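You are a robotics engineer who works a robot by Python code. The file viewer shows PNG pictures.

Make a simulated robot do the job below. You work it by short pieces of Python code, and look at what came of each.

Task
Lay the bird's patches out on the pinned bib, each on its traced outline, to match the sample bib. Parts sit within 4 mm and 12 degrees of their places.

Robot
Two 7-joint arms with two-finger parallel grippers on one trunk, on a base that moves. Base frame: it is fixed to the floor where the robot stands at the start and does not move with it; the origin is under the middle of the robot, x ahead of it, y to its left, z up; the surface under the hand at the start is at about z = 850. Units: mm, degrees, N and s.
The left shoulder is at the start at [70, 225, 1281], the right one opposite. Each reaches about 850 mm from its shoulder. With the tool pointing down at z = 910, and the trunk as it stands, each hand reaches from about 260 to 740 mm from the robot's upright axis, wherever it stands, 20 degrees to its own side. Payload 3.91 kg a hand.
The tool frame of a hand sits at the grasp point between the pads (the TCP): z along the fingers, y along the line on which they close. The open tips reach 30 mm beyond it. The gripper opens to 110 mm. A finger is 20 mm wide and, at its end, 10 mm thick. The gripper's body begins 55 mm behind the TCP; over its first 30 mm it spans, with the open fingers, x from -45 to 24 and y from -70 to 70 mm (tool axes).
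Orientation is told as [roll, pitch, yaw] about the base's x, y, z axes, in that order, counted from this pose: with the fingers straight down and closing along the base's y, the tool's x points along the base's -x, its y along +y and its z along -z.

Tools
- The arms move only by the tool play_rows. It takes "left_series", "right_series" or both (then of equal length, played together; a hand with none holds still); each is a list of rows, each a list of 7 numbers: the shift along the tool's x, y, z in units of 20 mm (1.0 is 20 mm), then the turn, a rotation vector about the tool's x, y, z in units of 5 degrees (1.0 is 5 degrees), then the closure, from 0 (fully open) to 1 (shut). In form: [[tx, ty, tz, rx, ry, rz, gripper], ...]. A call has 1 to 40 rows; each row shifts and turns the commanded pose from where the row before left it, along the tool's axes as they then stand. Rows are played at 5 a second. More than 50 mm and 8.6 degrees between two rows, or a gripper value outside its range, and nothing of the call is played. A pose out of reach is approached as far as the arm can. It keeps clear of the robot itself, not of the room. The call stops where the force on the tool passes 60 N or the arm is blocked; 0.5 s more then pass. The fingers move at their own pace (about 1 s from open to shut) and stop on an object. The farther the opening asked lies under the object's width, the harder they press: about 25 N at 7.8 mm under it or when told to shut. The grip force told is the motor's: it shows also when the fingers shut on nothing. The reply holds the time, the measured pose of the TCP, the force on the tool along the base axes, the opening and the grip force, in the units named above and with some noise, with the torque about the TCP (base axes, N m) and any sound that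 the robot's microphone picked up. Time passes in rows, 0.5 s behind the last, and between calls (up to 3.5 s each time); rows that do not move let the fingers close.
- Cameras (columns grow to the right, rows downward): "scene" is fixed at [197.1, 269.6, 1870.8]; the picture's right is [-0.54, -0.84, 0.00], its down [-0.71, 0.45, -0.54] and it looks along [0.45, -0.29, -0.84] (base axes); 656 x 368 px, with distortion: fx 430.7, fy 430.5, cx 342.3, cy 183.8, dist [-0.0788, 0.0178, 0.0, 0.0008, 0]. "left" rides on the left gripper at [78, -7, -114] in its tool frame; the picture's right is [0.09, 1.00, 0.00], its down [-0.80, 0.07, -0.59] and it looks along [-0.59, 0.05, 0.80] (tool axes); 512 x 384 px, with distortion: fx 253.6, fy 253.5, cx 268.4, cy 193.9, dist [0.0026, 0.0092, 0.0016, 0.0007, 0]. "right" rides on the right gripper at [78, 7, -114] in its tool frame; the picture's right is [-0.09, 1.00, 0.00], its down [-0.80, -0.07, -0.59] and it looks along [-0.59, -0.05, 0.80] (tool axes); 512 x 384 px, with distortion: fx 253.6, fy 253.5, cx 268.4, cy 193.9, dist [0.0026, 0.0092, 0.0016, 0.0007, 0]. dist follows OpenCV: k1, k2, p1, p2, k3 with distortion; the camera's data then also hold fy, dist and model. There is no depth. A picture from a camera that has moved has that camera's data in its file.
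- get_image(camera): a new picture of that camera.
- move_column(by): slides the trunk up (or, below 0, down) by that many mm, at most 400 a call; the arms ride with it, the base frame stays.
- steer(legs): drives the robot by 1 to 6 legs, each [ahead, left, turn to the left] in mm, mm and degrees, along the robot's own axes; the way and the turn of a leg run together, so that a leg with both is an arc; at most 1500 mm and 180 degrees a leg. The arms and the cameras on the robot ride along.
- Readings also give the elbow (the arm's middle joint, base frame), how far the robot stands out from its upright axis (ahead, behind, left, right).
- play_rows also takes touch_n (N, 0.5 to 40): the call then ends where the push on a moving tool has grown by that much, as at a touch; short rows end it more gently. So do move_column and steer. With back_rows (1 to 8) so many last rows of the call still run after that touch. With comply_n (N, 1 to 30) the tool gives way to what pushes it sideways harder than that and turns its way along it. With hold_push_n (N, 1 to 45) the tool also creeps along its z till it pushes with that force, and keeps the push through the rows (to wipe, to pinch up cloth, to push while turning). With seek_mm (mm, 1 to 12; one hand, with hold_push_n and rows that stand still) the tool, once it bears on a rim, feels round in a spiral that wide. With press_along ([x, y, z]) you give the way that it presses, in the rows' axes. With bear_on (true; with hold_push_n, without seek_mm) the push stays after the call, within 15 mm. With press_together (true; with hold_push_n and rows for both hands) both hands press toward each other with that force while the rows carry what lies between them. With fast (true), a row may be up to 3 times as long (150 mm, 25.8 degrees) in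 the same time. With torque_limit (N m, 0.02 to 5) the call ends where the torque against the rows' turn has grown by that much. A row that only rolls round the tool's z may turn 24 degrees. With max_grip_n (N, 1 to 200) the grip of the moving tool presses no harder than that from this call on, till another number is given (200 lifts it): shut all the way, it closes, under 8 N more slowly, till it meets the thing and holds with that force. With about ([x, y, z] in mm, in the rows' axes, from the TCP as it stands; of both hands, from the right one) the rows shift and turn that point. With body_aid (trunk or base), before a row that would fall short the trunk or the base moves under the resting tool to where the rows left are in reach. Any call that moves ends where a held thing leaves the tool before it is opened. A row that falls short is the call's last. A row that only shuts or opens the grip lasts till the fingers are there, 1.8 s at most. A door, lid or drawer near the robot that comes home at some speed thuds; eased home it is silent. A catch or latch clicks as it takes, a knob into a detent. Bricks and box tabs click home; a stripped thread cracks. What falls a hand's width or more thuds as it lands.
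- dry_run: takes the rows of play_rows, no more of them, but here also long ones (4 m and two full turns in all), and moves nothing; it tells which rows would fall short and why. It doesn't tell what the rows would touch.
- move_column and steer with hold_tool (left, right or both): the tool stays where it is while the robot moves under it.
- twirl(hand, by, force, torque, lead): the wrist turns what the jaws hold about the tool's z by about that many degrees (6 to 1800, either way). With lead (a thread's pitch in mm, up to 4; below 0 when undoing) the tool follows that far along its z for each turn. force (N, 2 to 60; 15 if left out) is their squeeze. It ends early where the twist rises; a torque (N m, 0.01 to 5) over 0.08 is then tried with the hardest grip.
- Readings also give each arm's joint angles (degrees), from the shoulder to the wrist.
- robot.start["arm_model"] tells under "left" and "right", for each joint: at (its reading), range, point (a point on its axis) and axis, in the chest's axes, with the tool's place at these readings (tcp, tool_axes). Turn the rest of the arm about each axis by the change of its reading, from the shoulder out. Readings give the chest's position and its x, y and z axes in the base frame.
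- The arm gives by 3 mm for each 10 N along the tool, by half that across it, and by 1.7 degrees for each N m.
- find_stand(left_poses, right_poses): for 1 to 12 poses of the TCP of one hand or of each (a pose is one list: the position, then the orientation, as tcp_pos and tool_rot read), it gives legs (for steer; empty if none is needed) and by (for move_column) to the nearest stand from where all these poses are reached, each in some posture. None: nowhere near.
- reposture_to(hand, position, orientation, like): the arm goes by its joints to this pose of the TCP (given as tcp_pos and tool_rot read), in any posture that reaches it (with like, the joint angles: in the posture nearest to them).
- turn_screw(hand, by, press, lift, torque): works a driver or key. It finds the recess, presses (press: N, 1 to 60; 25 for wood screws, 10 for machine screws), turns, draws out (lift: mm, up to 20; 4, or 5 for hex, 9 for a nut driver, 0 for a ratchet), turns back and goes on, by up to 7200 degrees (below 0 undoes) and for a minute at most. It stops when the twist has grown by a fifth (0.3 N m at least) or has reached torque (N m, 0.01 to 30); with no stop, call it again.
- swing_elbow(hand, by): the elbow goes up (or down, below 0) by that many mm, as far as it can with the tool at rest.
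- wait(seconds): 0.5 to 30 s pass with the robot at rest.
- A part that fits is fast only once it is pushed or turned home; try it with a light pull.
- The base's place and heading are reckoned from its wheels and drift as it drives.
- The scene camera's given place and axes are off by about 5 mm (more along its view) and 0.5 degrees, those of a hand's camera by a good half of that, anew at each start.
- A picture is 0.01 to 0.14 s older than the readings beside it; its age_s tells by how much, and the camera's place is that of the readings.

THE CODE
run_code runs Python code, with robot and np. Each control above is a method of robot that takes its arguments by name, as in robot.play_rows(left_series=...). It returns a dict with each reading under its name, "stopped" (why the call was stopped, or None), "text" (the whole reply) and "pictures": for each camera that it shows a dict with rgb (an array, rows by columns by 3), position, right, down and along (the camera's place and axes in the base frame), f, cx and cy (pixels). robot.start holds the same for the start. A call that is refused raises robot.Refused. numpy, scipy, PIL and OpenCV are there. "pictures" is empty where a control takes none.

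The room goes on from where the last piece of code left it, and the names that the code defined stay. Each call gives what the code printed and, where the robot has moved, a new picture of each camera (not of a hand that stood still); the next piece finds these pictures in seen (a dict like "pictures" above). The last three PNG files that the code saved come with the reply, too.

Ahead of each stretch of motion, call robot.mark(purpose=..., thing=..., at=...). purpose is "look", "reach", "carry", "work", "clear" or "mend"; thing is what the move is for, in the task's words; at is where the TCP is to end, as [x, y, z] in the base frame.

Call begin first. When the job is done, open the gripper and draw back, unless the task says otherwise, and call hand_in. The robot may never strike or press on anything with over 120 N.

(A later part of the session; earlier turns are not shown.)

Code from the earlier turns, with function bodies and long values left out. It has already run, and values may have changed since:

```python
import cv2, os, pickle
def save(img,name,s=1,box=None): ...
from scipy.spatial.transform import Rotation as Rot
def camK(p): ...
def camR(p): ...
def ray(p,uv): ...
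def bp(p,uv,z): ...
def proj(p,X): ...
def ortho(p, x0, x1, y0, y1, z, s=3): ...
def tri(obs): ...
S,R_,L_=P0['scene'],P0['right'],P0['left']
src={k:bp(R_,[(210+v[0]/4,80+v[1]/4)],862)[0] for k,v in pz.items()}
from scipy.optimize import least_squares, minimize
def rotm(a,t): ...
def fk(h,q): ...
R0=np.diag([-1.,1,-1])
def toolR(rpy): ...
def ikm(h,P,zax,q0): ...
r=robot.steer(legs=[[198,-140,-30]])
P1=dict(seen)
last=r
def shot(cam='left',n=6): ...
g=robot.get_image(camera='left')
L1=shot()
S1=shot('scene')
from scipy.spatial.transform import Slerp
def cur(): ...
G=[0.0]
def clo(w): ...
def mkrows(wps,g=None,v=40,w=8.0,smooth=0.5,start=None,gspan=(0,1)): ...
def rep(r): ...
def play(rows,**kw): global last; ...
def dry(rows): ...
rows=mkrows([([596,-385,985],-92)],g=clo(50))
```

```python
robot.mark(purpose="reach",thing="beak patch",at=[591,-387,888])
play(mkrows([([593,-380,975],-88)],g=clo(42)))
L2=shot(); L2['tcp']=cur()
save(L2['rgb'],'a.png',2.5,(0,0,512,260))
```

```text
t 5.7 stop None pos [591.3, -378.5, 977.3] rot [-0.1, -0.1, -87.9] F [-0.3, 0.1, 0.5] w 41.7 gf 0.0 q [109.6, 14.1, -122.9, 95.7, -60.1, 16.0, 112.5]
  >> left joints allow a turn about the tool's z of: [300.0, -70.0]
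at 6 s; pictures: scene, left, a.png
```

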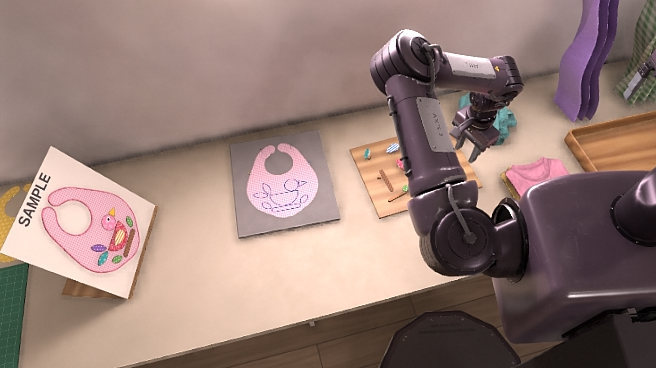

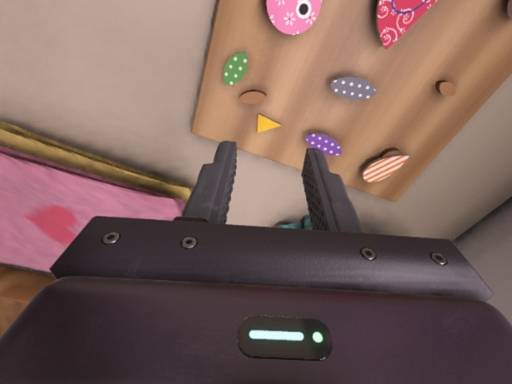

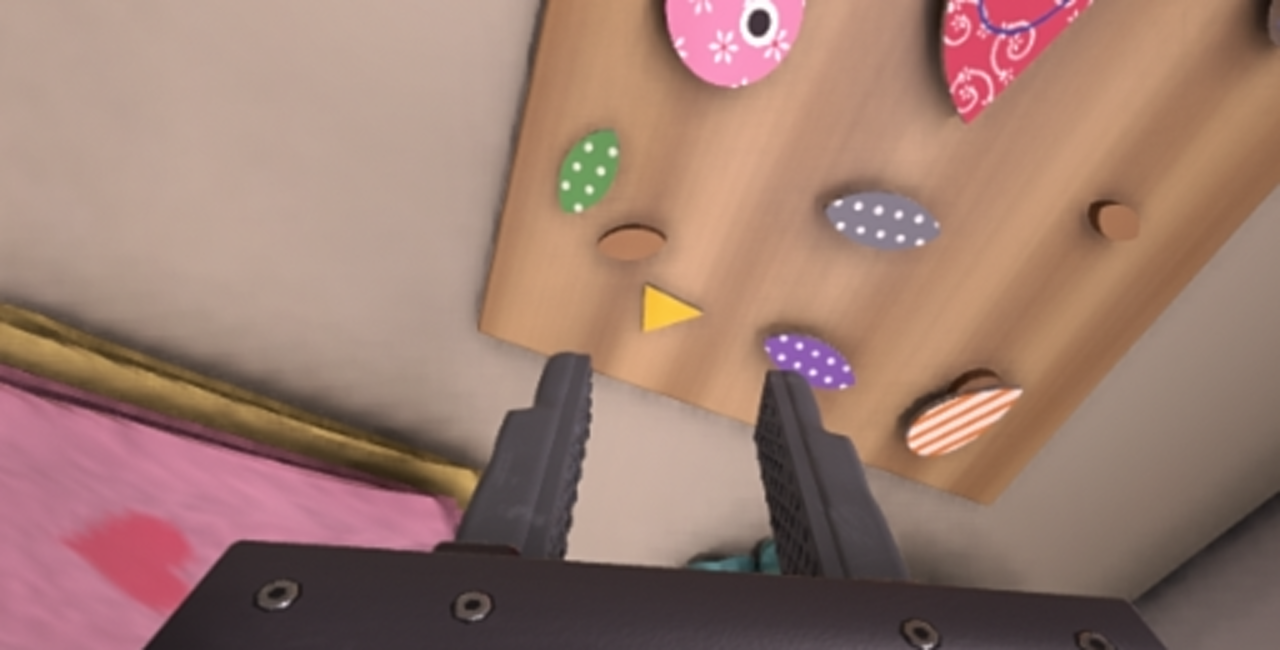

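```python
def crop(p,box,s,marks=(),lines=(),grid=10):
    im=p['rgb'] if isinstance(p,dict) else p
    x0,y0,x1,y1=box
    o=cv2.resize(im[y0:y1,x0:x1],None,fx=s,fy=s,interpolation=cv2.INTER_CUBIC).copy()
    f=lambda uv:(int(round((uv[0]-x0+.5)*s-.5)),int(round((uv[1]-y0+.5)*s-.5)))
    if grid:
        for u in range(-(-x0//grid)*grid,x1,grid):
            a=f((u,y0))[0]; cv2.line(o,(a,0),(a,8),(255,255,0),1); cv2.putText(o,str(u),(a-12,20),0,0.4,(255,255,0),1)
            for v in range(-(-y0//grid)*grid,y1,grid): cv2.circle(o,f((u,v)),1,(0,255,255),-1)
        for v in range(-(-y0//grid)*grid,y1,grid):
            a=f((x0,v))[1]; cv2.line(o,(0,a),(8,a),(255,255,0),1); cv2.putText(o,str(v),(10,a+4),0,0.4,(255,255,0),1)
    for m in marks: cv2.drawMarker(o,f(m),(0,255,0),cv2.MARKER_CROSS,9,1)
    for l in lines: cv2.polylines(o,[np.array([f(m) for m in l],np.int32)],True,(0,255,0),1,cv2.LINE_AA)
    return o
def tips(tcp,w,zt=30):
    p,R=tcp
    return [np.array([p+R@np.array([x,s*y,zt]) for x,y in [(10,w/2),(10,w/2+10),(-10,w/2+10),(-10,w/2)]]) for s in (-1,1)]
L1['tcp']=(np.array(r['left_tcp_pos']),toolR(r['left_tool_rot']))
for L in (L1,L2):
    p,R=L['tcp']; print(R.T@(L['position']-p), np.round(R.T@camR(L),4).tolist())
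save(crop(L2,(200,100,350,200),8,lines=[proj(L2,t) for t in tips(L2['tcp'],41.7)]),'a.png')
save(np.hstack([crop(L1,b,8,lines=[proj(L1,t) for t in tips(L1['tcp'],109.9)]) for b in [(130,120,205,210),(340,120,415,210)]]),'b.png')
```

```text
[  79.7   -6.5 -114.9] [[0.0869, -0.8013, -0.5919], [0.9962, 0.0705, 0.0509], [0.0009, -0.594, 0.8044]]
[  78.8   -6.5 -113.7] [[0.0875, -0.7992, -0.5947], [0.9962, 0.0703, 0.0521], [0.0002, -0.5969, 0.8023]]
at 6 s; pictures: a.png, b.png
```

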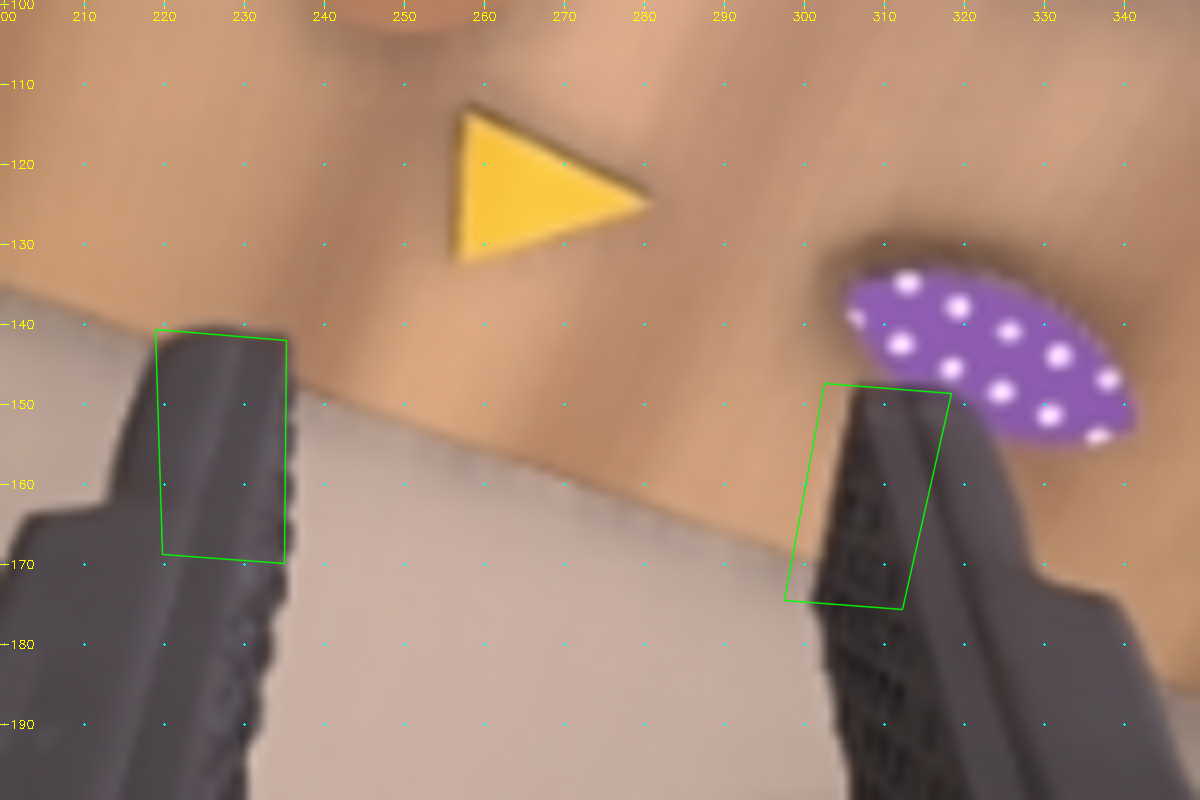

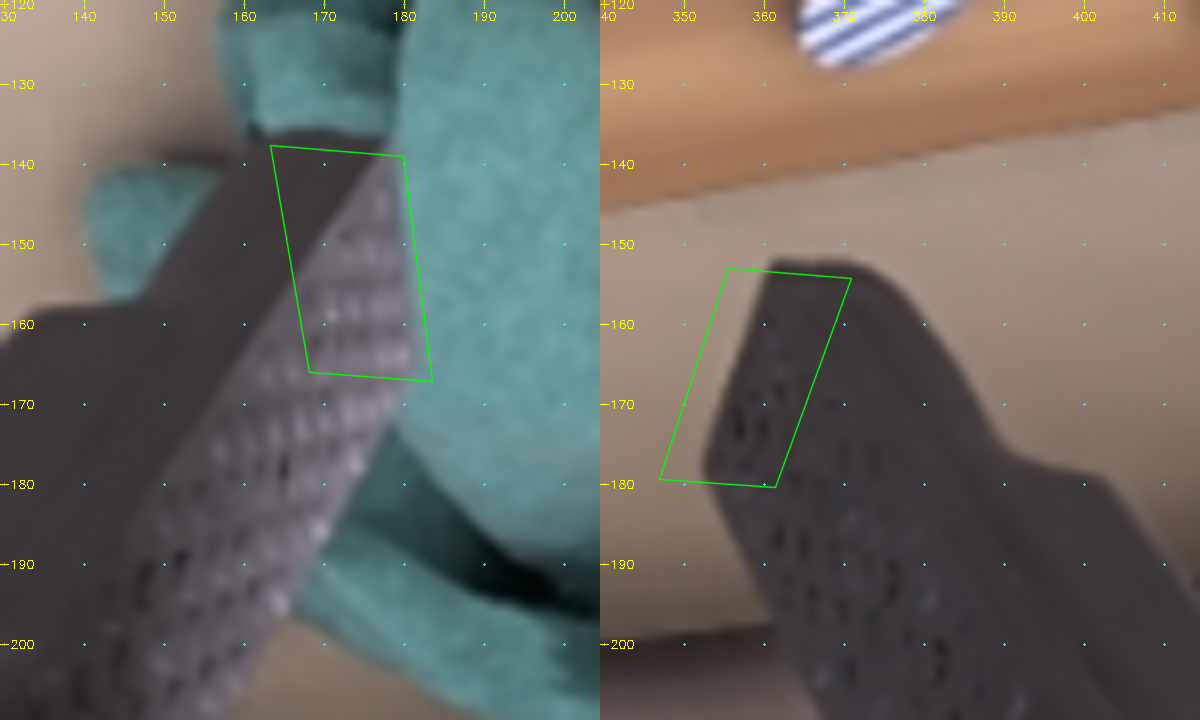

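```python
from scipy import ndimage as ndi
def dots(p,sig=1.2,thr=8):
    g=p['rgb'].astype(float).min(2)
    d=ndi.gaussian_filter(g,sig*0.7)-ndi.gaussian_filter(g,sig*1.6)
    m=(d==ndi.maximum_filter(d,3))&(d>thr); m[:1]=m[-1:]=0; m[:,:1]=m[:,-1:]=0
    out=[]
    for v,u in zip(*np.nonzero(m)):
        hx=d[v,u+1]+d[v,u-1]-2*d[v,u]; hy=d[v+1,u]+d[v-1,u]-2*d[v,u]; hxy=(d[v+1,u+1]+d[v-1,u-1]-d[v+1,u-1]-d[v-1,u+1])/4
        H=np.array([[hx,hxy],[hxy,hy]]); e=np.linalg.eigvalsh(H)
        if e[1]/e[0]<0.35: continue
        o=-np.linalg.solve(H,[(d[v,u+1]-d[v,u-1])/2,(d[v+1,u]-d[v-1,u])/2]); out.append([u+o[0],v+o[1]])
    return np.array(out)
d1=dots(L1,1.0); d2=dots(L2,1.3)
for k in ['leafA','purple','grey']:
    for L,d in ((L1,d1),(L2,d2)):
        X=bp(L,d,862); m=np.linalg.norm(X-src[k]+[5,-3,0],axis=1)<22
        print(k); print(np.c_[d[m],X[m,:2]][np.argsort(X[m,0])])
save(crop(L2,(180,0,440,150),5),'a.png')
```

```text
leafA
[[ 281.3    3.6  549.4 -348.6]
 [ 286.7    4.2  552.9 -342.5]
 [ 278.1   10.1  553.8 -355.1]
 [ 292.1    4.7  556.4 -336.3]
 [ 283.4   10.6  557.2 -349. ]
 [ 288.8   11.1  560.7 -342.8]
 [ 293.9   11.6  564.1 -336.8]]
leafA
[[ 225.8   73.8  552.1 -349.9]
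 [ 230.3   66.1  555.6 -343.6]
 [ 230.9   82.6  556.5 -356.3]
 [ 235.    58.4  559.2 -337.5]
 [ 235.3   75.4  560.  -350.1]
 [ 239.9   68.   563.5 -344. ]
 [ 244.6   60.3  567.  -337.9]]
purple
[[ 278.1   80.7  633.2 -389.9]
 [ 273.6   83.7  634.2 -397.7]
 [ 278.2   85.6  639.6 -392.5]
 [ 273.9   88.6  640.8 -400.3]
 [ 278.7   90.5  646.5 -394.6]
 [ 274.4   93.2  647.4 -402.4]
 [ 278.9   95.1  653.1 -397.1]
 [ 274.8   97.9  654.2 -404.7]
 [ 279.7  100.   660.4 -399.1]
 [ 275.1  102.4  660.8 -407.2]]
purple
[[ 306.5  139.2  631.2 -399. ]
 [ 313.   134.9  636.5 -393.9]
 [ 312.2  142.5  637.5 -401.7]
 [ 319.3  137.9  643.3 -396.2]
 [ 318.4  145.7  644.4 -404.3]
 [ 325.7  141.   650.2 -398.5]
 [ 324.7  148.5  651.3 -406.5]
 [ 331.9  144.   657.  -400.9]
 [ 330.8  151.4  658.1 -408.9]
 [ 338.1  146.9  664.  -403.2]
 [ 336.8  154.1  665.  -411.1]]
grey
[[ 309.9   70.3  639.9 -341.3]
 [ 306.3   74.2  642.8 -347.9]
 [ 311.5   74.8  646.9 -341.2]
 [ 307.6   79.1  650.  -348.5]
 [ 312.8   79.6  654.  -341.5]
 [ 308.8   83.8  657.1 -349.1]
 [ 313.9   84.2  661.  -342.2]
 [ 310.    88.3  664.2 -349.6]
 [ 315.1   88.9  668.3 -342.8]
 [ 311.3   92.7  671.1 -349.9]
 [ 316.    93.   674.8 -343.5]]
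grey
[[ 334.8   80.8  643.6 -344. ]
 [ 335.7   89.9  646.4 -351. ]
 [ 342.9   82.   650.6 -344.1]
 [ 343.8   91.6  653.7 -351.5]
 [ 351.    83.7  657.9 -344.6]
 [ 351.8   93.2  661.  -352. ]
 [ 359.1   85.4  665.1 -345. ]
 [ 359.7   94.9  668.3 -352.5]
 [ 367.1   87.2  672.4 -345.6]
 [ 367.5   96.4  675.4 -353. ]
 [ 374.1   89.4  679.  -346.6]]
at 6 s; pictures: a.png
```

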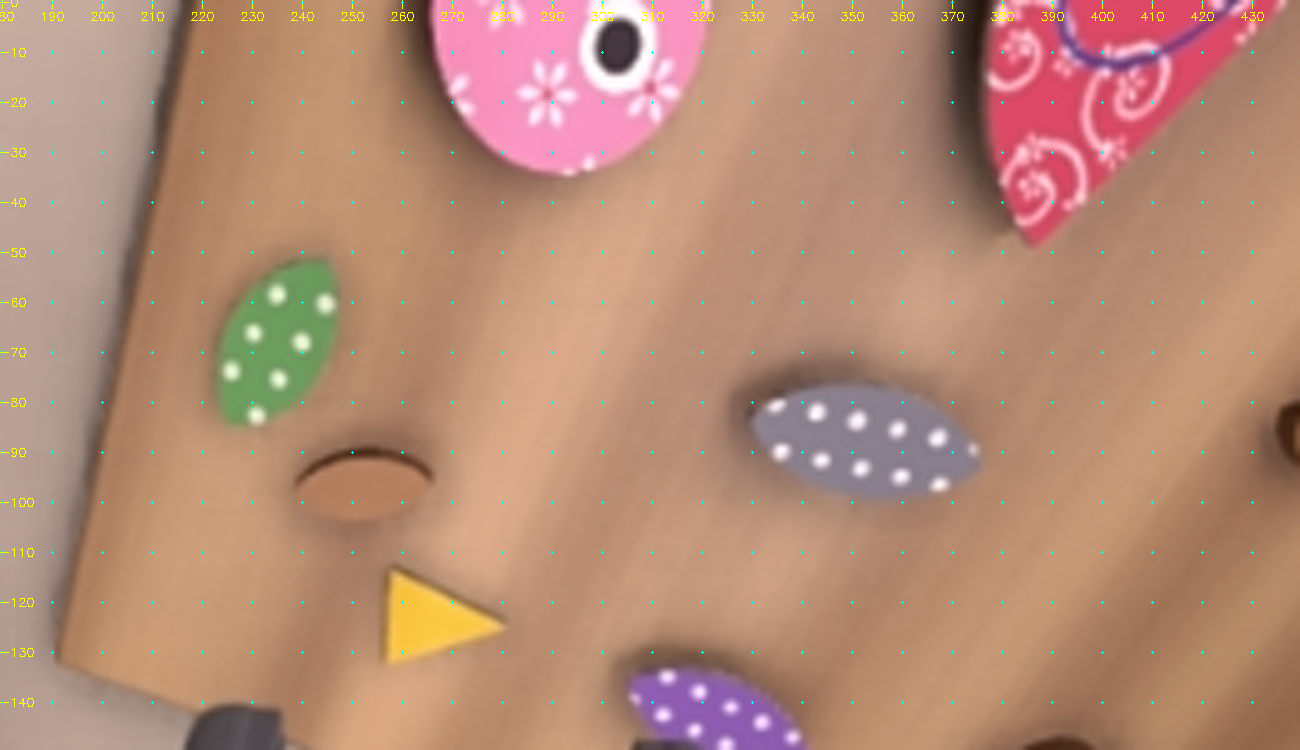

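```python
print(seen['left']['position'],L2['position'],L2['sd'],P1['left']['position'],L1['position'])
print(last['pictures'].keys())
for i in range(3):
    w=robot.wait(seconds=0.5); c=robot.get_image(camera='left')['pictures']['left']
    R=toolR(w['left_tool_rot'])
    print(w['left_tcp_pos'],w['left_tool_rot'],c['position'],np.round(c['along'],4).tolist(),R.T@(c['position']-w['left_tcp_pos']),w['left_joint angles'],w['chest position'],w['robot x, y, heading'])
```

```text
[ 582.1 -299.8 1090.9] [ 582.1 -299.8 1090.9] [0. 0. 0.] [ 545.8 -366.6 1274.4] [ 545.8 -366.6 1274.4]
dict_keys([])
[591.7, -378.6, 977.6] [-0.1, -0.1, -87.9] [ 582.5 -299.9 1091.3] [0.0727, -0.5939, -0.8012] [  78.8   -6.5 -113.8] [109.7, 14.1, -122.9, 95.7, -60.2, 16.1, 112.5] [157.8, -185.9, 1280.9] [151.6, -181.6, -30.0]
[591.6, -378.7, 977.6] [-0.1, -0.1, -87.9] [ 582.4 -300.  1091.3] [0.0726, -0.5938, -0.8013] [  78.8   -6.5 -113.8] [109.7, 14.1, -122.9, 95.7, -60.1, 16.1, 112.5] [157.8, -185.9, 1280.9] [151.6, -181.6, -30.0]
[591.5, -378.7, 977.6] [-0.1, -0.1, -87.9] [ 582.4 -300.  1091.2] [0.0725, -0.5938, -0.8013] [  78.8   -6.4 -113.7] [109.7, 14.1, -122.9, 95.7, -60.1, 16.1, 112.5] [157.8, -185.9, 1280.9] [151.6, -181.6, -30.0]
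at 7 s; pictures: scene
```

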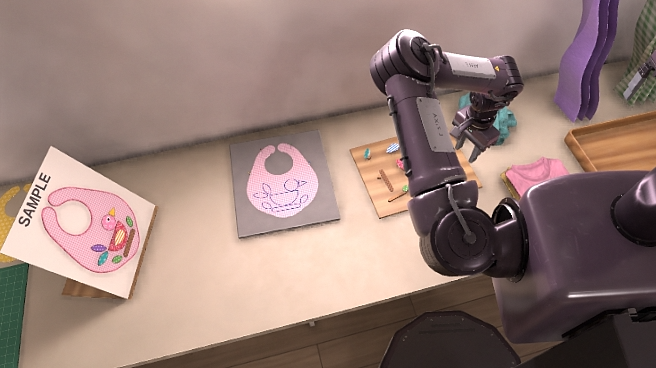

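```python
last=w
Mt=np.array([78.8,-6.5,-113.8]); MR=L2['tcp'][1].T@camR(L2)
def tcp_of(p):
    R=camR(p)@MR.T; return np.array(p['position'])-R@Mt,R
CAL=np.zeros(6)
def cam_from(tcp,base,cal=None):
    cal=CAL if cal is None else cal
    t,R=tcp; Rc=R@MR@Rot.from_rotvec(np.radians(cal[3:6])).as_matrix()
    q=dict(base); q['position']=t+R@(Mt+cal[:3]); q['right'],q['down'],q['along']=Rc.T; q['T']=(t,R); return q
V={'1':L1,'2':L2}
OBS={}
def near(d,uv): return d[np.argmin(np.linalg.norm(d-np.array(uv),axis=1))]
X1=bp(L1,d1,862); X2=bp(L2,d2,862)
for k in ['leafA','purple','grey']:
    for i in np.nonzero(np.linalg.norm(X1-src[k]+[5,-3,0],axis=1)<13.5)[0]:
        e=np.linalg.norm(X2-X1[i]-[3,-2,0],axis=1); j=e.argmin()
        if e[j]<2: OBS[f'{k}{i}']={'1':d1[i],'2':d2[j]}
u5=lambda X,Y:(230+(X+.5)/5-.5,(Y+.5)/5-.5)
OBS['bk1']={'1':u5(146,235),'2':(256.5,132.7)}
OBS['bk2']={'1':u5(204,199),'2':(257.4,112.9)}
OBS['bk3']={'1':u5(210,298),'2':(281.6,125.0)}
OBS['eye']={'1':u5(512,148),'2':(303.2,8.6)}
OBS['bodyR']={'1':u5(519,418),'2':(386.0,49.3)}
OBS['brd1']={'1':u5(187,794),'2':(396,202)}
FING=[((10,-20.85,30),(235.7,141.3)),((10,20.85,30),(306.2,147.2)),((-10,20.85,30),(301.0,174.5)),
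      ((10,-55,30),(178.7,136.8)),((-10,-55,30),(182,165)),((10,55,30),(360.8,151.7)),((-10,55,30),(351.9,178.5))]
DV={}
def BA(sp=0.4,sr=0.1,verbose=True):
    global CAL,PT,DV
    vs=[v for v in V if any(v in o for o in OBS.values())]; ks=[k for k in OBS if len(OBS[k])>1]
    T0={v:tcp_of(V[v]) for v in vs}
    X0=np.array([tri([(cam_from(T0[v],V[v]),uv) for v,uv in OBS[k].items()])[0] for k in ks])
    idx={v:[i for i,k in enumerate(ks) if v in OBS[k]] for v in vs}; uvs={v:np.array([OBS[ks[i]][v] for i in idx[v]]) for v in vs}
    def res(x):
        cal=x[:6]; ex=x[6:8]; dv=x[8:8+6*len(vs)].reshape(-1,6); X=x[8+6*len(vs):].reshape(-1,3)
        out=[cal[:3]/3,cal[3:]/0.3,ex/[0.7,0.7],(dv/([sp]*3+[sr]*3)).ravel()]
        c=cam_from((np.zeros(3),np.eye(3)),L2,cal)
        F=np.array([f[0] for f in FING],float); F[:,1]+=np.sign(F[:,1])*ex[0]; F[:,2]+=ex[1]
        out.append((proj(c,F)-[f[1] for f in FING]).ravel()/0.7)
        for v,d in zip(vs,dv):
            c=cam_from((T0[v][0]+d[:3],Rot.from_rotvec(np.radians(d[3:])).as_matrix()@T0[v][1]),V[v],cal)
            out.append((proj(c,X[idx[v]])-uvs[v]).ravel()/0.4)
        return np.concatenate(out)
    s=least_squares(res,np.r_[CAL,0,0,np.zeros(6*len(vs)),X0.ravel()],loss='soft_l1',f_scale=2)
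    CAL=s.x[:6]; PT=dict(zip(ks,s.x[8+6*len(vs):].reshape(-1,3))); DV=dict(zip(vs,s.x[8:8+6*len(vs)].reshape(-1,6)))
    if verbose:
        print('cal',np.round(s.x[:8],2).tolist(),'rms',np.sqrt(np.mean(s.fun**2)),'max',np.abs(s.fun).max())
        for v in vs: print(v,np.round(DV[v],2).tolist())
        print('fing',s.fun[8+6*len(vs):][:2*len(FING)]*0.7)
def C(v):
    t,R=tcp_of(V[v]); d=DV.get(v,np.zeros(6))
    return cam_from((t+d[:3],Rot.from_rotvec(np.radians(d[3:])).as_matrix()@R),V[v])
BA()
for k in PT: print(k,PT[k])
```

```text
cal [-0.97, -1.25, 2.36, -0.24, 0.03, -0.08, 0.63, -0.12] rms 0.24926195394433706 max 0.9620197917388928
1 [0.08, 0.04, 0.03, 0.02, -0.03, -0.02]
2 [-0.08, -0.04, -0.03, -0.01, 0.02, 0.01]
fing [ 0.2 -0.   0.1 -0.2 -0.1  0.  -0.3 -0.2  0.2  0.5  0.1 -0.2 -0.2 -0.1]
leafA0 [ 551.3 -351.1  863.7]
leafA1 [ 554.8 -345.   863.5]
leafA3 [ 558.2 -338.9  863.7]
leafA6 [ 555.7 -357.5  863.5]
leafA9 [ 559.1 -351.4  863.4]
leafA10 [ 562.5 -345.3  863.8]
leafA13 [ 565.9 -339.3  863.2]
purple100 [ 639.5 -394.1  869.4]
purple115 [ 652.7 -398.6  869.5]
grey73 [ 646.2 -343.9  870.2]
grey79 [ 649.3 -351.1  870. ]
grey81 [ 653.  -344.3  870.7]
grey95 [ 656.3 -351.6  869.8]
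grey96 [ 660.1 -344.9  869.9]
grey105 [ 663.4 -352.1  869.5]
grey110 [ 667.2 -345.5  869.7]
grey113 [ 669.9 -352.4  870.3]
bk1 [ 581.5 -398.2  865.2]
bk2 [ 580.5 -380.   864. ]
bk3 [ 603.7 -388.7  863. ]
eye [ 604.4 -301.1  871.4]
bodyR [ 671.8 -317.8  868.7]
brd1 [ 748.1 -463.7  861. ]
at 7 s; pictures: none, as the robot has not moved
```

```python
bk=bp(C('2'),[OBS[k]['2'] for k in ['bk1','bk2','bk3']],863.5); print(bk)
mid=(bk[0]+bk[1])/2; hd=lambda v:np.degrees(np.arctan2(v[1],v[0]))
print(hd(bk[2]-mid),hd(bk[1]-bk[0])-90,(mid+bk[2])/2)
def look(name):
    V[name]=shot(); c=C(name); t,R=c['T']
    print('view',name,'tcp',t,Rot.from_matrix(R@R0).as_euler('xyz',degrees=True)); return c
play(mkrows([([592.3,-388.9,903],-88)],g=clo(34),v=25))
c=look('3')
save(crop(c,(200,90,350,200),7,lines=[proj(c,bk)]+[proj(c,t) for t in tips(c['T'],35)]),'a.png')
```

```text
[[ 581.3 -398.9  863.5]
 [ 580.3 -380.1  863.5]
 [ 603.5 -388.5  863.5]]
2.5375616733475628 3.1665312305738524 [ 592.2 -389.   863.5]
t 8.4 stop None pos [592.3, -388.8, 899.0] rot [-0.1, 0.0, -87.9] F [-0.3, -0.6, 0.0] w 33.5 gf 0.1 q [100.2, 9.3, -127.2, 87.6, -54.6, 11.3, 110.7]
  >> left joints allow a turn about the tool's z of: [290.0, -70.0]
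view 3 tcp [ 592.1 -387.1  899.6] [ -0.1   0.  -87.8]
at 8 s; pictures: scene, left, a.png
```

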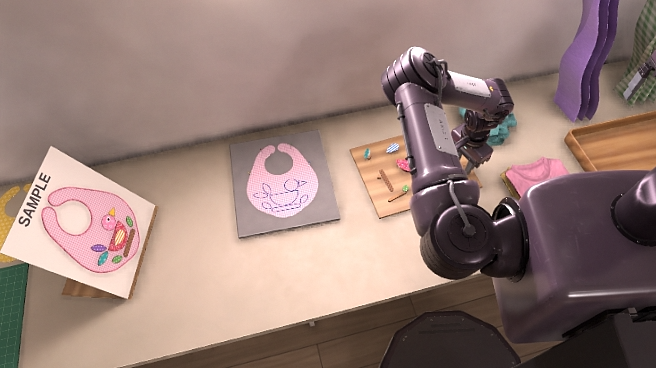

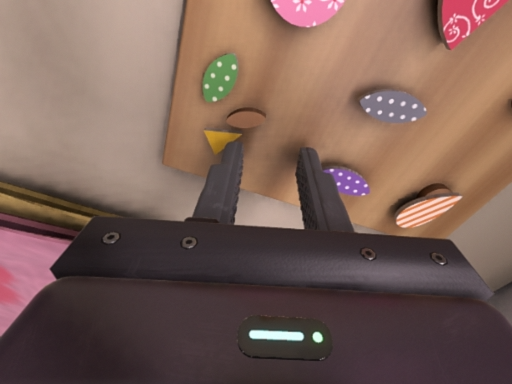

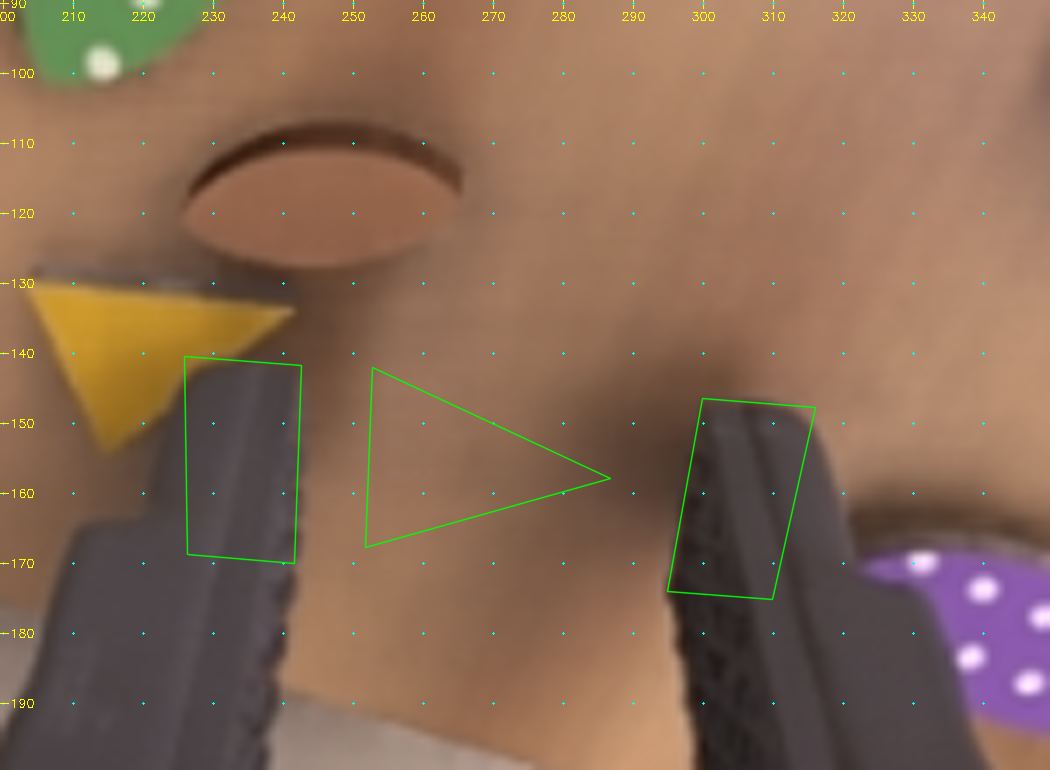

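```python
w=robot.wait(seconds=0.5); rep(w); print(w['chest position']); last=w
c=look('3')
print(np.abs(c['rgb'].astype(int)-seen['left']['rgb']).mean())
def autodots(v,sig,tol=1.5):
    c=C(v); d=dots(c,sig); n=0
    for k in PT:
        if k.startswith(('leaf','purple','grey','teal')) and k not in GONE:
            uv=proj(c,PT[k])[0]; q=near(d,uv); dist=np.linalg.norm(PT[k]-c['position'])
            if np.linalg.norm(q-uv)*dist/253<tol: OBS[k][v]=q; n+=1
    print('matched',n)
GONE=set()
autodots('3',1.9,2.5); BA()
for k in PT: print(k,PT[k])
c=C('3')
save(crop(c,(180,95,280,175),10),'a.png')
```

```text
t 8.9 stop None pos [592.4, -388.8, 899.4] rot [-0.1, 0.0, -87.9] F [-0.1, -0.3, -1.0] w 33.5 gf 0.1 q [100.3, 9.4, -127.2, 87.7, -54.6, 11.3, 110.7]
[158.0, -186.7, 1280.9]
view 3 tcp [ 592.4 -387.3  900. ] [ -0.   -0.  -87.8]
4.6181691487630205
matched 17
cal [-1.11, -1.38, 2.32, -0.19, 0.07, -0.07, 0.62, -0.12] rms 0.2775953705927083 max 1.0743394929761378
1 [0.13, -0.02, 0.11, 0.0, -0.06, -0.02]
2 [0.06, 0.33, -0.43, 0.02, 0.02, 0.03]
3 [-0.2, -0.3, 0.28, 0.0, -0.0, -0.02]
fing [ 0.2 -0.   0.1 -0.2 -0.1  0.  -0.2 -0.2  0.3  0.6  0.1 -0.2 -0.2 -0.1]
leafA0 [ 551.3 -350.9  861.6]
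leafA1 [ 554.8 -344.8  861.7]
leafA3 [ 558.3 -338.7  861.9]
leafA6 [ 555.7 -357.3  861.5]
leafA9 [ 559.2 -351.3  861.6]
leafA10 [ 562.6 -345.1  861.9]
leafA13 [ 566.  -339.1  861.6]
purple100 [ 640.1 -394.   867.8]
purple115 [ 653.3 -398.5  867.9]
grey73 [ 646.9 -343.8  868. ]
grey79 [ 650.  -351.   867.9]
grey81 [ 653.8 -344.2  868.2]
grey95 [ 657.  -351.4  867.8]
grey96 [ 660.8 -344.7  868. ]
grey105 [ 664.  -351.9  867.8]
grey110 [ 668.  -345.2  867.8]
grey113 [ 670.8 -352.2  867.9]
bk1 [ 581.7 -398.3  863.6]
bk2 [ 580.7 -380.   862.3]
bk3 [ 604.  -388.7  861.3]
eye [ 604.7 -300.6  869.2]
bodyR [ 672.6 -317.3  866.8]
brd1 [ 749.1 -463.8  859.5]
at 9 s; pictures: scene, a.png
```

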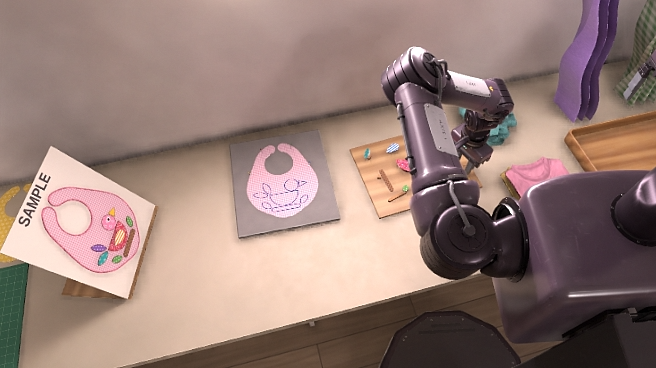

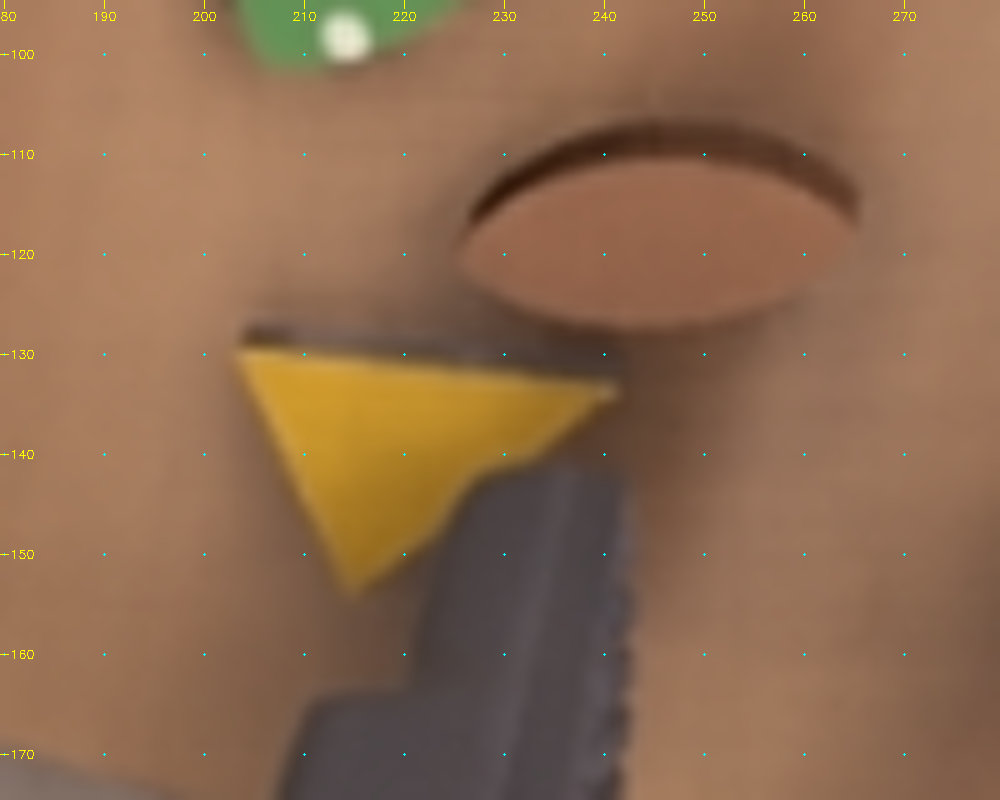

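```python
bk=bp(c,[(214.8,154.8),(203,129.7),(242,133.5)],861.7); print(bk, [np.linalg.norm(bk[i]-bk[i-1]) for i in range(3)])
mid=(bk[0]+bk[1])/2; print(hd(bk[2]-mid),hd(bk[1]-bk[0])-90,(mid+bk[2])/2)
ped=bp(c,[(225.5,120.5),(229,124),(236,126.6),(244,127.4),(252,126.6),(260,123.5),(265.3,118),(258,112.5),(246,110.4),(232,114)],864)
def frame(o,h):
    a=np.array([np.cos(np.radians(h)),np.sin(np.radians(h))]); b=np.array([-a[1],a[0]])
    return lambda X:np.c_[(np.atleast_2d(X)[:,:2]-o[:2])@a,(np.atleast_2d(X)[:,:2]-o[:2])@b]
f=frame(bk[2],hd(bk[2]-mid)); print(f(ped)); print(f(bk))
def oview(c,cx,cy,hx,hy,z,s=6,lines=(),marks=(),grid=10):
    x0,x1,y0,y1=cx-hx,cx+hx,cy-hy,cy+hy
    o=ortho(c,x0,x1,y0,y1,z,s).copy()
    f=lambda X:(int(round((y1-X[1])*s-.5)),int(round((x1-X[0])*s-.5)))
    if grid:
        for x in range(int(np.ceil(x0/grid))*grid,int(x1),grid):
            cv2.putText(o,str(x),(2,f((x,0))[1]+4),0,0.4,(0,0,0),1)
            for y in range(int(np.ceil(y0/grid))*grid,int(y1),grid): cv2.circle(o,f((x,y)),1,(0,255,255),-1)
        for y in range(int(np.ceil(y0/grid))*grid,int(y1),grid): cv2.putText(o,str(y),(f((0,y))[0]-14,12),0,0.4,(0,0,0),1)
    for l in lines: cv2.polylines(o,[np.array([f(m) for m in l],np.int32)],True,(0,200,0),1,cv2.LINE_AA)
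    for m in marks: cv2.drawMarker(o,f(m),(0,200,0),cv2.MARKER_CROSS,9,1)
    return o
save(oview(c,585,-375,50,50,861.7,8,lines=[bk,ped]),'a.png')
```

```text
[[ 556.3 -394.1  861.7]
 [ 548.9 -377.4  861.7]
 [ 573.2 -376.9  861.7]] [np.float64(24.18039356607573), np.float64(18.24078800660235), np.float64(24.233290388371028)]
23.429690151627504 23.60906188869295 [ 562.9 -381.3  861.7]
[[-6.2 11.4]
 [-5.   8.8]
 [-1.5  6.1]
 [ 3.   4.3]
 [ 7.9  3.4]
 [13.1  3.9]
 [17.1  6.3]
 [14.  10.6]
 [ 7.6 13.8]
 [-1.  14. ]]
[[-22.4  -9.1]
 [-22.5   9.1]
 [  0.    0. ]]
at 9 s; pictures: a.png
```

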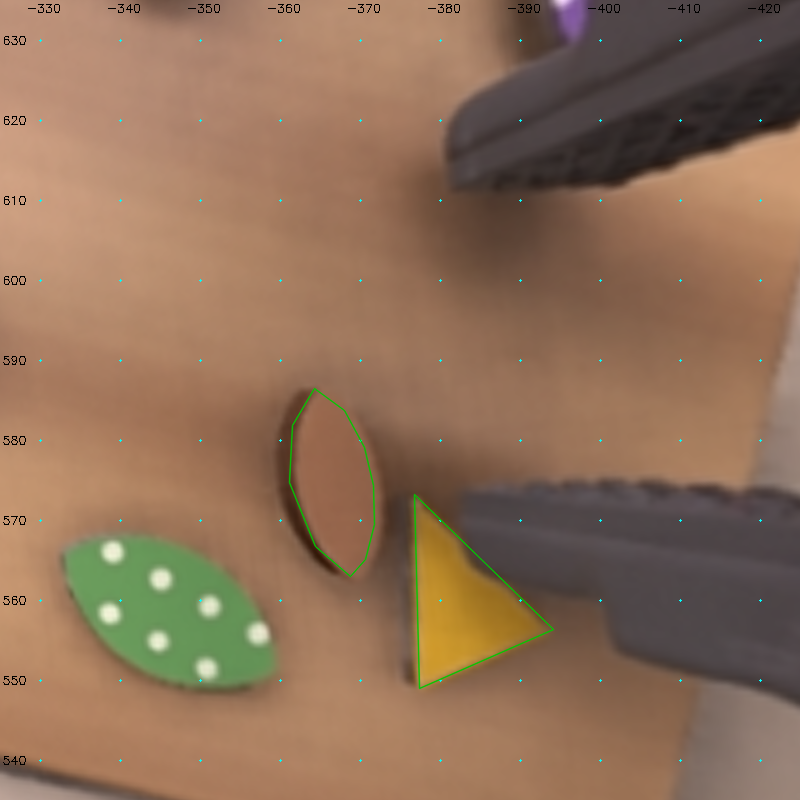

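```python
def cur():
    return tcp_of(robot.get_image(camera='left')['pictures']['left'])
t=(bk[2]-bk[0]); t/=np.linalg.norm(t); foot=bk[0]+t*((bk[1]-bk[0])@t); gp=(foot+bk[1])/2; yaw=hd(t)-180
print(gp,yaw)
robot.mark(purpose="reach",thing="beak patch",at=[float(gp[0]),float(gp[1]),889])
play(mkrows([([578,-386,905],-105),([gp[0],gp[1],901],yaw)],g=clo(28),v=15))
c=look('4')
save(crop(c,(200,90,350,200),7,lines=[proj(c,bk)]+[proj(c,t) for t in tips(c['T'],29)]),'a.png')
```

```text
[ 555.  -383.3  861.7] -134.41122497593224
t 11.0 stop None pos [556.0, -385.1, 903.5] rot [0.3, 0.2, -134.6] F [0.4, -0.2, 0.4] w 27.9 gf 0.1 q [102.7, 7.5, -128.3, 94.5, -52.6, 9.3, 71.4]
  >> left joints allow a turn about the tool's z of: [250.0, -110.0]
view 4 tcp [ 554.2 -383.2  901.7] [   0.3    0.3 -134.5]
at 11 s; pictures: scene, left, a.png
```

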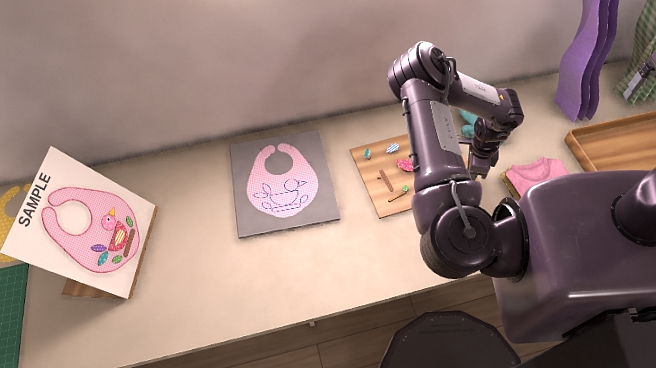

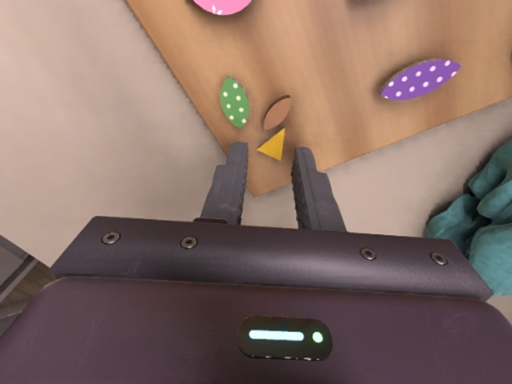

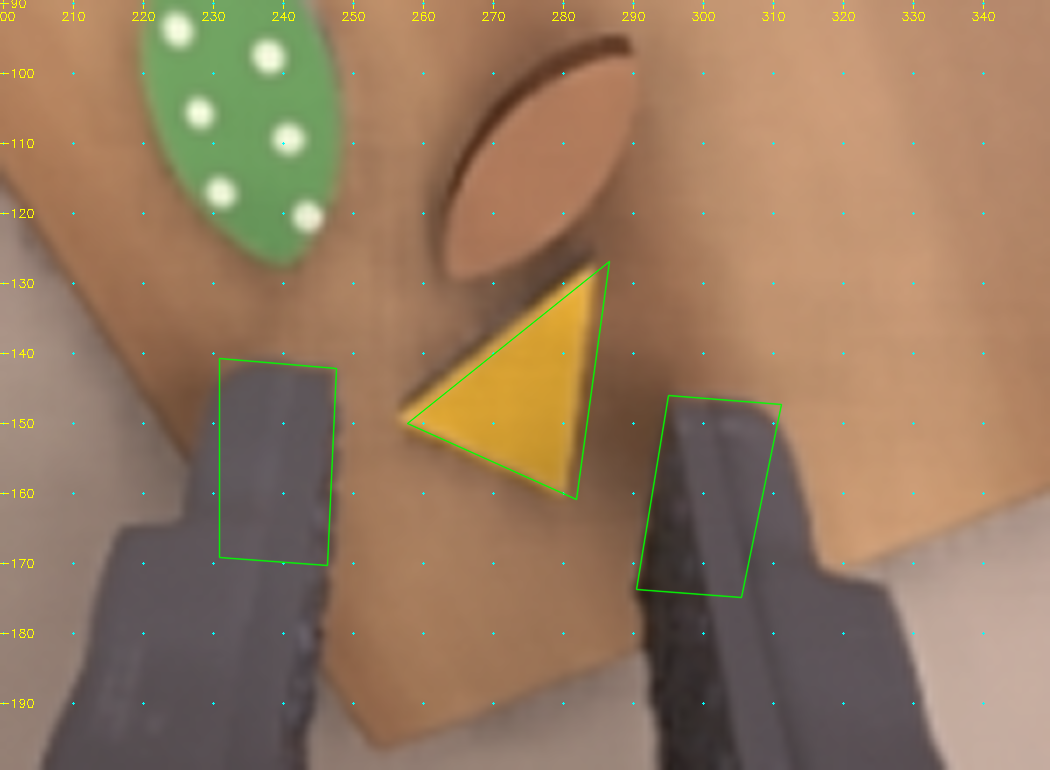

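```python
autodots('4',1.9,2.5); BA(); c=C('4')
print(PT['leafA9'],PT['purple100'])
bk=bp(c,[(280.6,160.6),(255.7,149.3),(284.8,126.8)],PT['leafA9'][2]); print(bk)
t=(bk[2]-bk[0]); t/=np.linalg.norm(t); foot=bk[0]+t*((bk[1]-bk[0])@t); gp=(foot+bk[1])/2; yaw=hd(t)-180; print(gp,yaw)
rows=mkrows([([gp[0],gp[1],894],yaw,4),([gp[0],gp[1],883],yaw,1.2)],start=c['T'],smooth=0.01)
play(rows,touch_n=2.0)
c=look('5')
```

```text
matched 9
cal [-0.9, -1.41, 1.67, -0.13, 0.08, -0.04, 0.8, -0.08] rms 0.29873659339106223 max 1.4631838439192097
1 [0.21, -0.01, 0.12, 0.01, -0.08, -0.01]
2 [-0.11, 0.38, -0.59, 0.03, 0.04, 0.03]
3 [-0.38, -0.17, 0.02, 0.0, 0.01, -0.02]
4 [0.26, -0.17, 0.37, -0.01, -0.04, -0.01]
fing [ 0.1  0.1  0.2 -0.1  0.   0.  -0.2 -0.1  0.3  0.6 -0.1 -0.2 -0.3 -0.1]
[ 558.9 -350.8  861.6] [ 639.8 -393.6  868. ]
[[ 555.9 -393.8  861.6]
 [ 548.4 -376.5  861.6]
 [ 572.7 -376.4  861.6]]
[ 554.7 -382.5  861.6] -134.08125562711479
t 13.6 stop stopped in row 11 (left hand): the force on the tool changed by as much as was asked; the commanded pose now lies on the row's line, as far along as the tool got pos [556.7, -383.9, 888.8] rot [-0.2, -0.2, -134.0] F [1.0, 0.2, -0.3] w 27.9 gf 0.0 q [100.6, 7.3, -128.9, 92.5, -51.8, 9.2, 70.6]
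  >> left joints allow a turn about the tool's z of: [250.0, -120.0]
  >> stopped in row 11 (left hand): the force on the tool changed by as much as was asked; the commanded pose now lies on the row's line, as far along as the tool got
view 5 tcp [ 556.6 -382.4  888.4] [  -0.4   -0.1 -134.1]
at 14 s; pictures: scene, left
```

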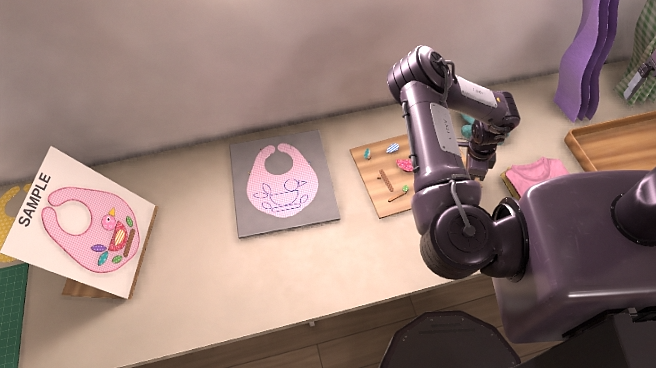

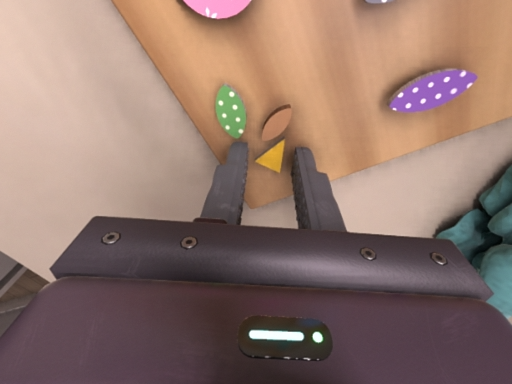

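```python
def grip(g,n=3,**kw): return play([[0,0,0,0,0,0,g]]*n,**kw)
grip(1.0,3,max_grip_n=8)
c=look('6')
save(crop(c,(230,115,320,185),11,lines=[proj(c,t) for t in tips(c['T'],last['left_grip_width']+1.4)]),'a.png')
```

```text
t 15.3 stop None pos [555.9, -383.9, 887.8] rot [-0.2, -0.1, -134.0] F [-0.3, -0.9, 0.1] w 16.2 gf 6.7 q [100.6, 7.0, -128.9, 92.5, -52.0, 8.9, 70.8]
  >> left joints allow a turn about the tool's z of: [250.0, -120.0]
view 6 tcp [ 556.2 -384.1  888.9] [  -0.2    0.1 -134. ]
at 15 s; pictures: scene, left, a.png
```

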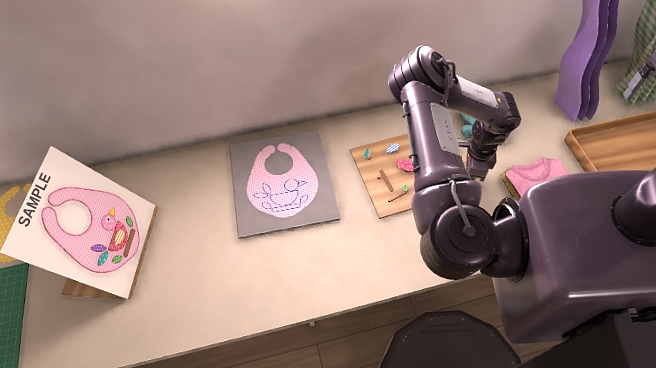

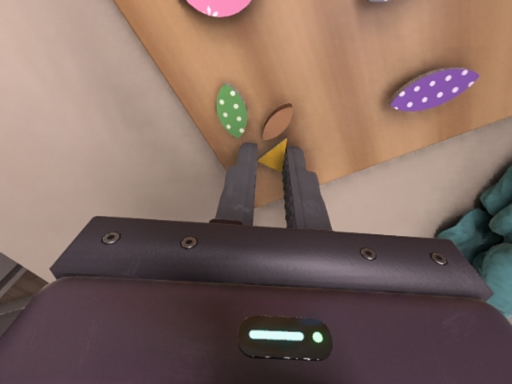

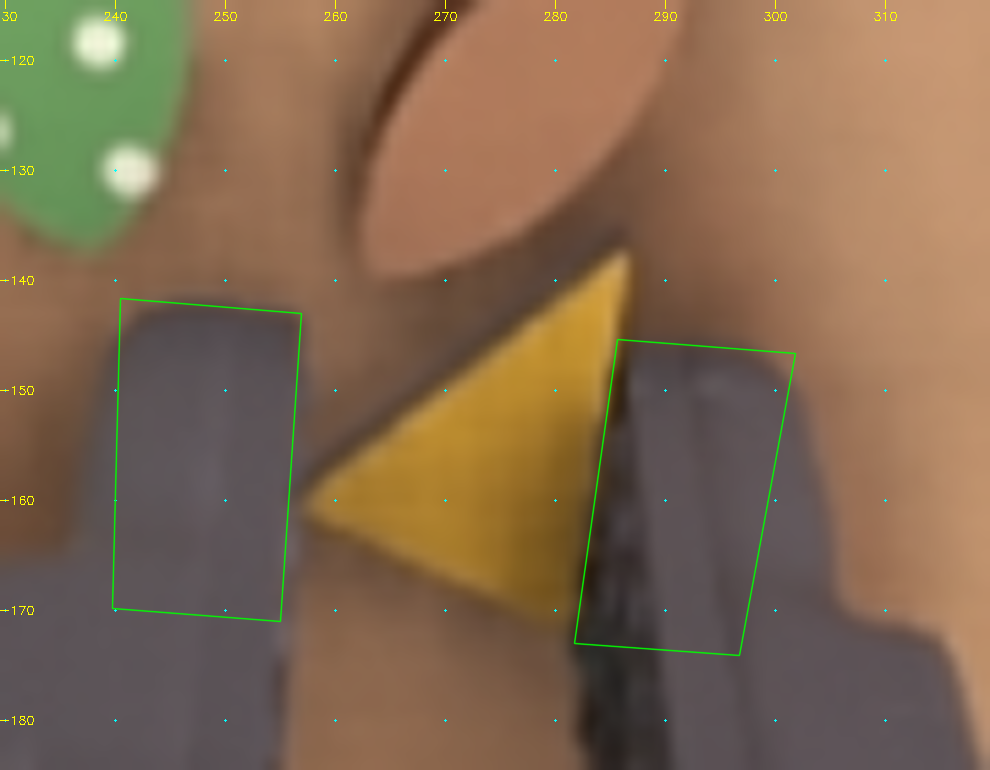

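```python
CT=lambda:cam_from((np.zeros(3),np.eye(3)),L2)
bkT=bp(CT(),[(281.7,172.7),(256,160.7),(286.7,136.3)],26.6); print(bkT)
V['0']=L_
o=bp(C('0'),[(190+232/4,130+333/4),(190+218/4,130+357/4),(190+187/4,130+332/4)],861); print(o, hd(o[2]-(o[0]+o[1])/2))
print(bp(S1,[(225+490/6,120+374/6)],861))
ctr=o.mean(0)
p,_=cur()
rows=mkrows([([p[0],p[1],915],None,20),([p[0]+25,p[1]+40,955],-148),([ctr[0],ctr[1],965],-268)])
dry(rows)
```

```text
[[-7.7  8.4 26.6]
 [-0.4 -8.6 26.6]
 [17.4  8.3 26.6]]
[[789.6  24.2 861. ]
 [807.4  17.4 861. ]
 [791.    0.4 861. ]] -110.19929620520386
[[799.6   3.7 861. ]]
19 every row is in reach
at 15 s; pictures: scene
```

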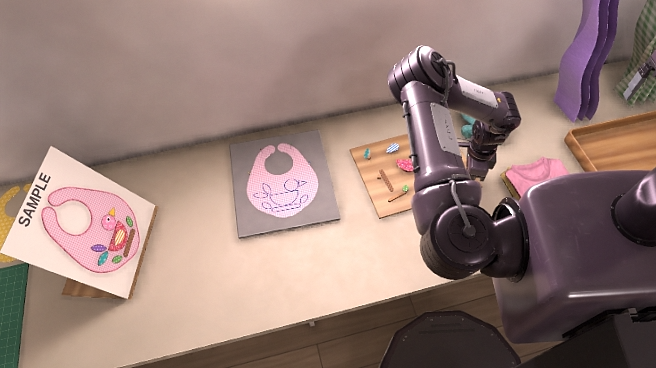

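```python
robot.mark(purpose="carry",thing="beak patch",at=[float(ctr[0]),float(ctr[1]),892])
play(rows)
c=look('7')
save(crop(c,(150,70,400,230),5),'a.png')
```

```text
t 19.6 stop None pos [797.5, 16.3, 962.0] rot [0.1, 0.2, 91.9] F [0.0, -0.4, -0.1] w 15.9 gf 7.3 q [111.8, 71.1, -129.4, 83.7, -72.0, 9.0, -136.5]
  >> left joints allow a turn about the tool's z of: [40.0, -310.0]
view 7 tcp [797.7  17.4 962. ] [ 0.1  0.3 92. ]
at 20 s; pictures: scene, left, a.png
```

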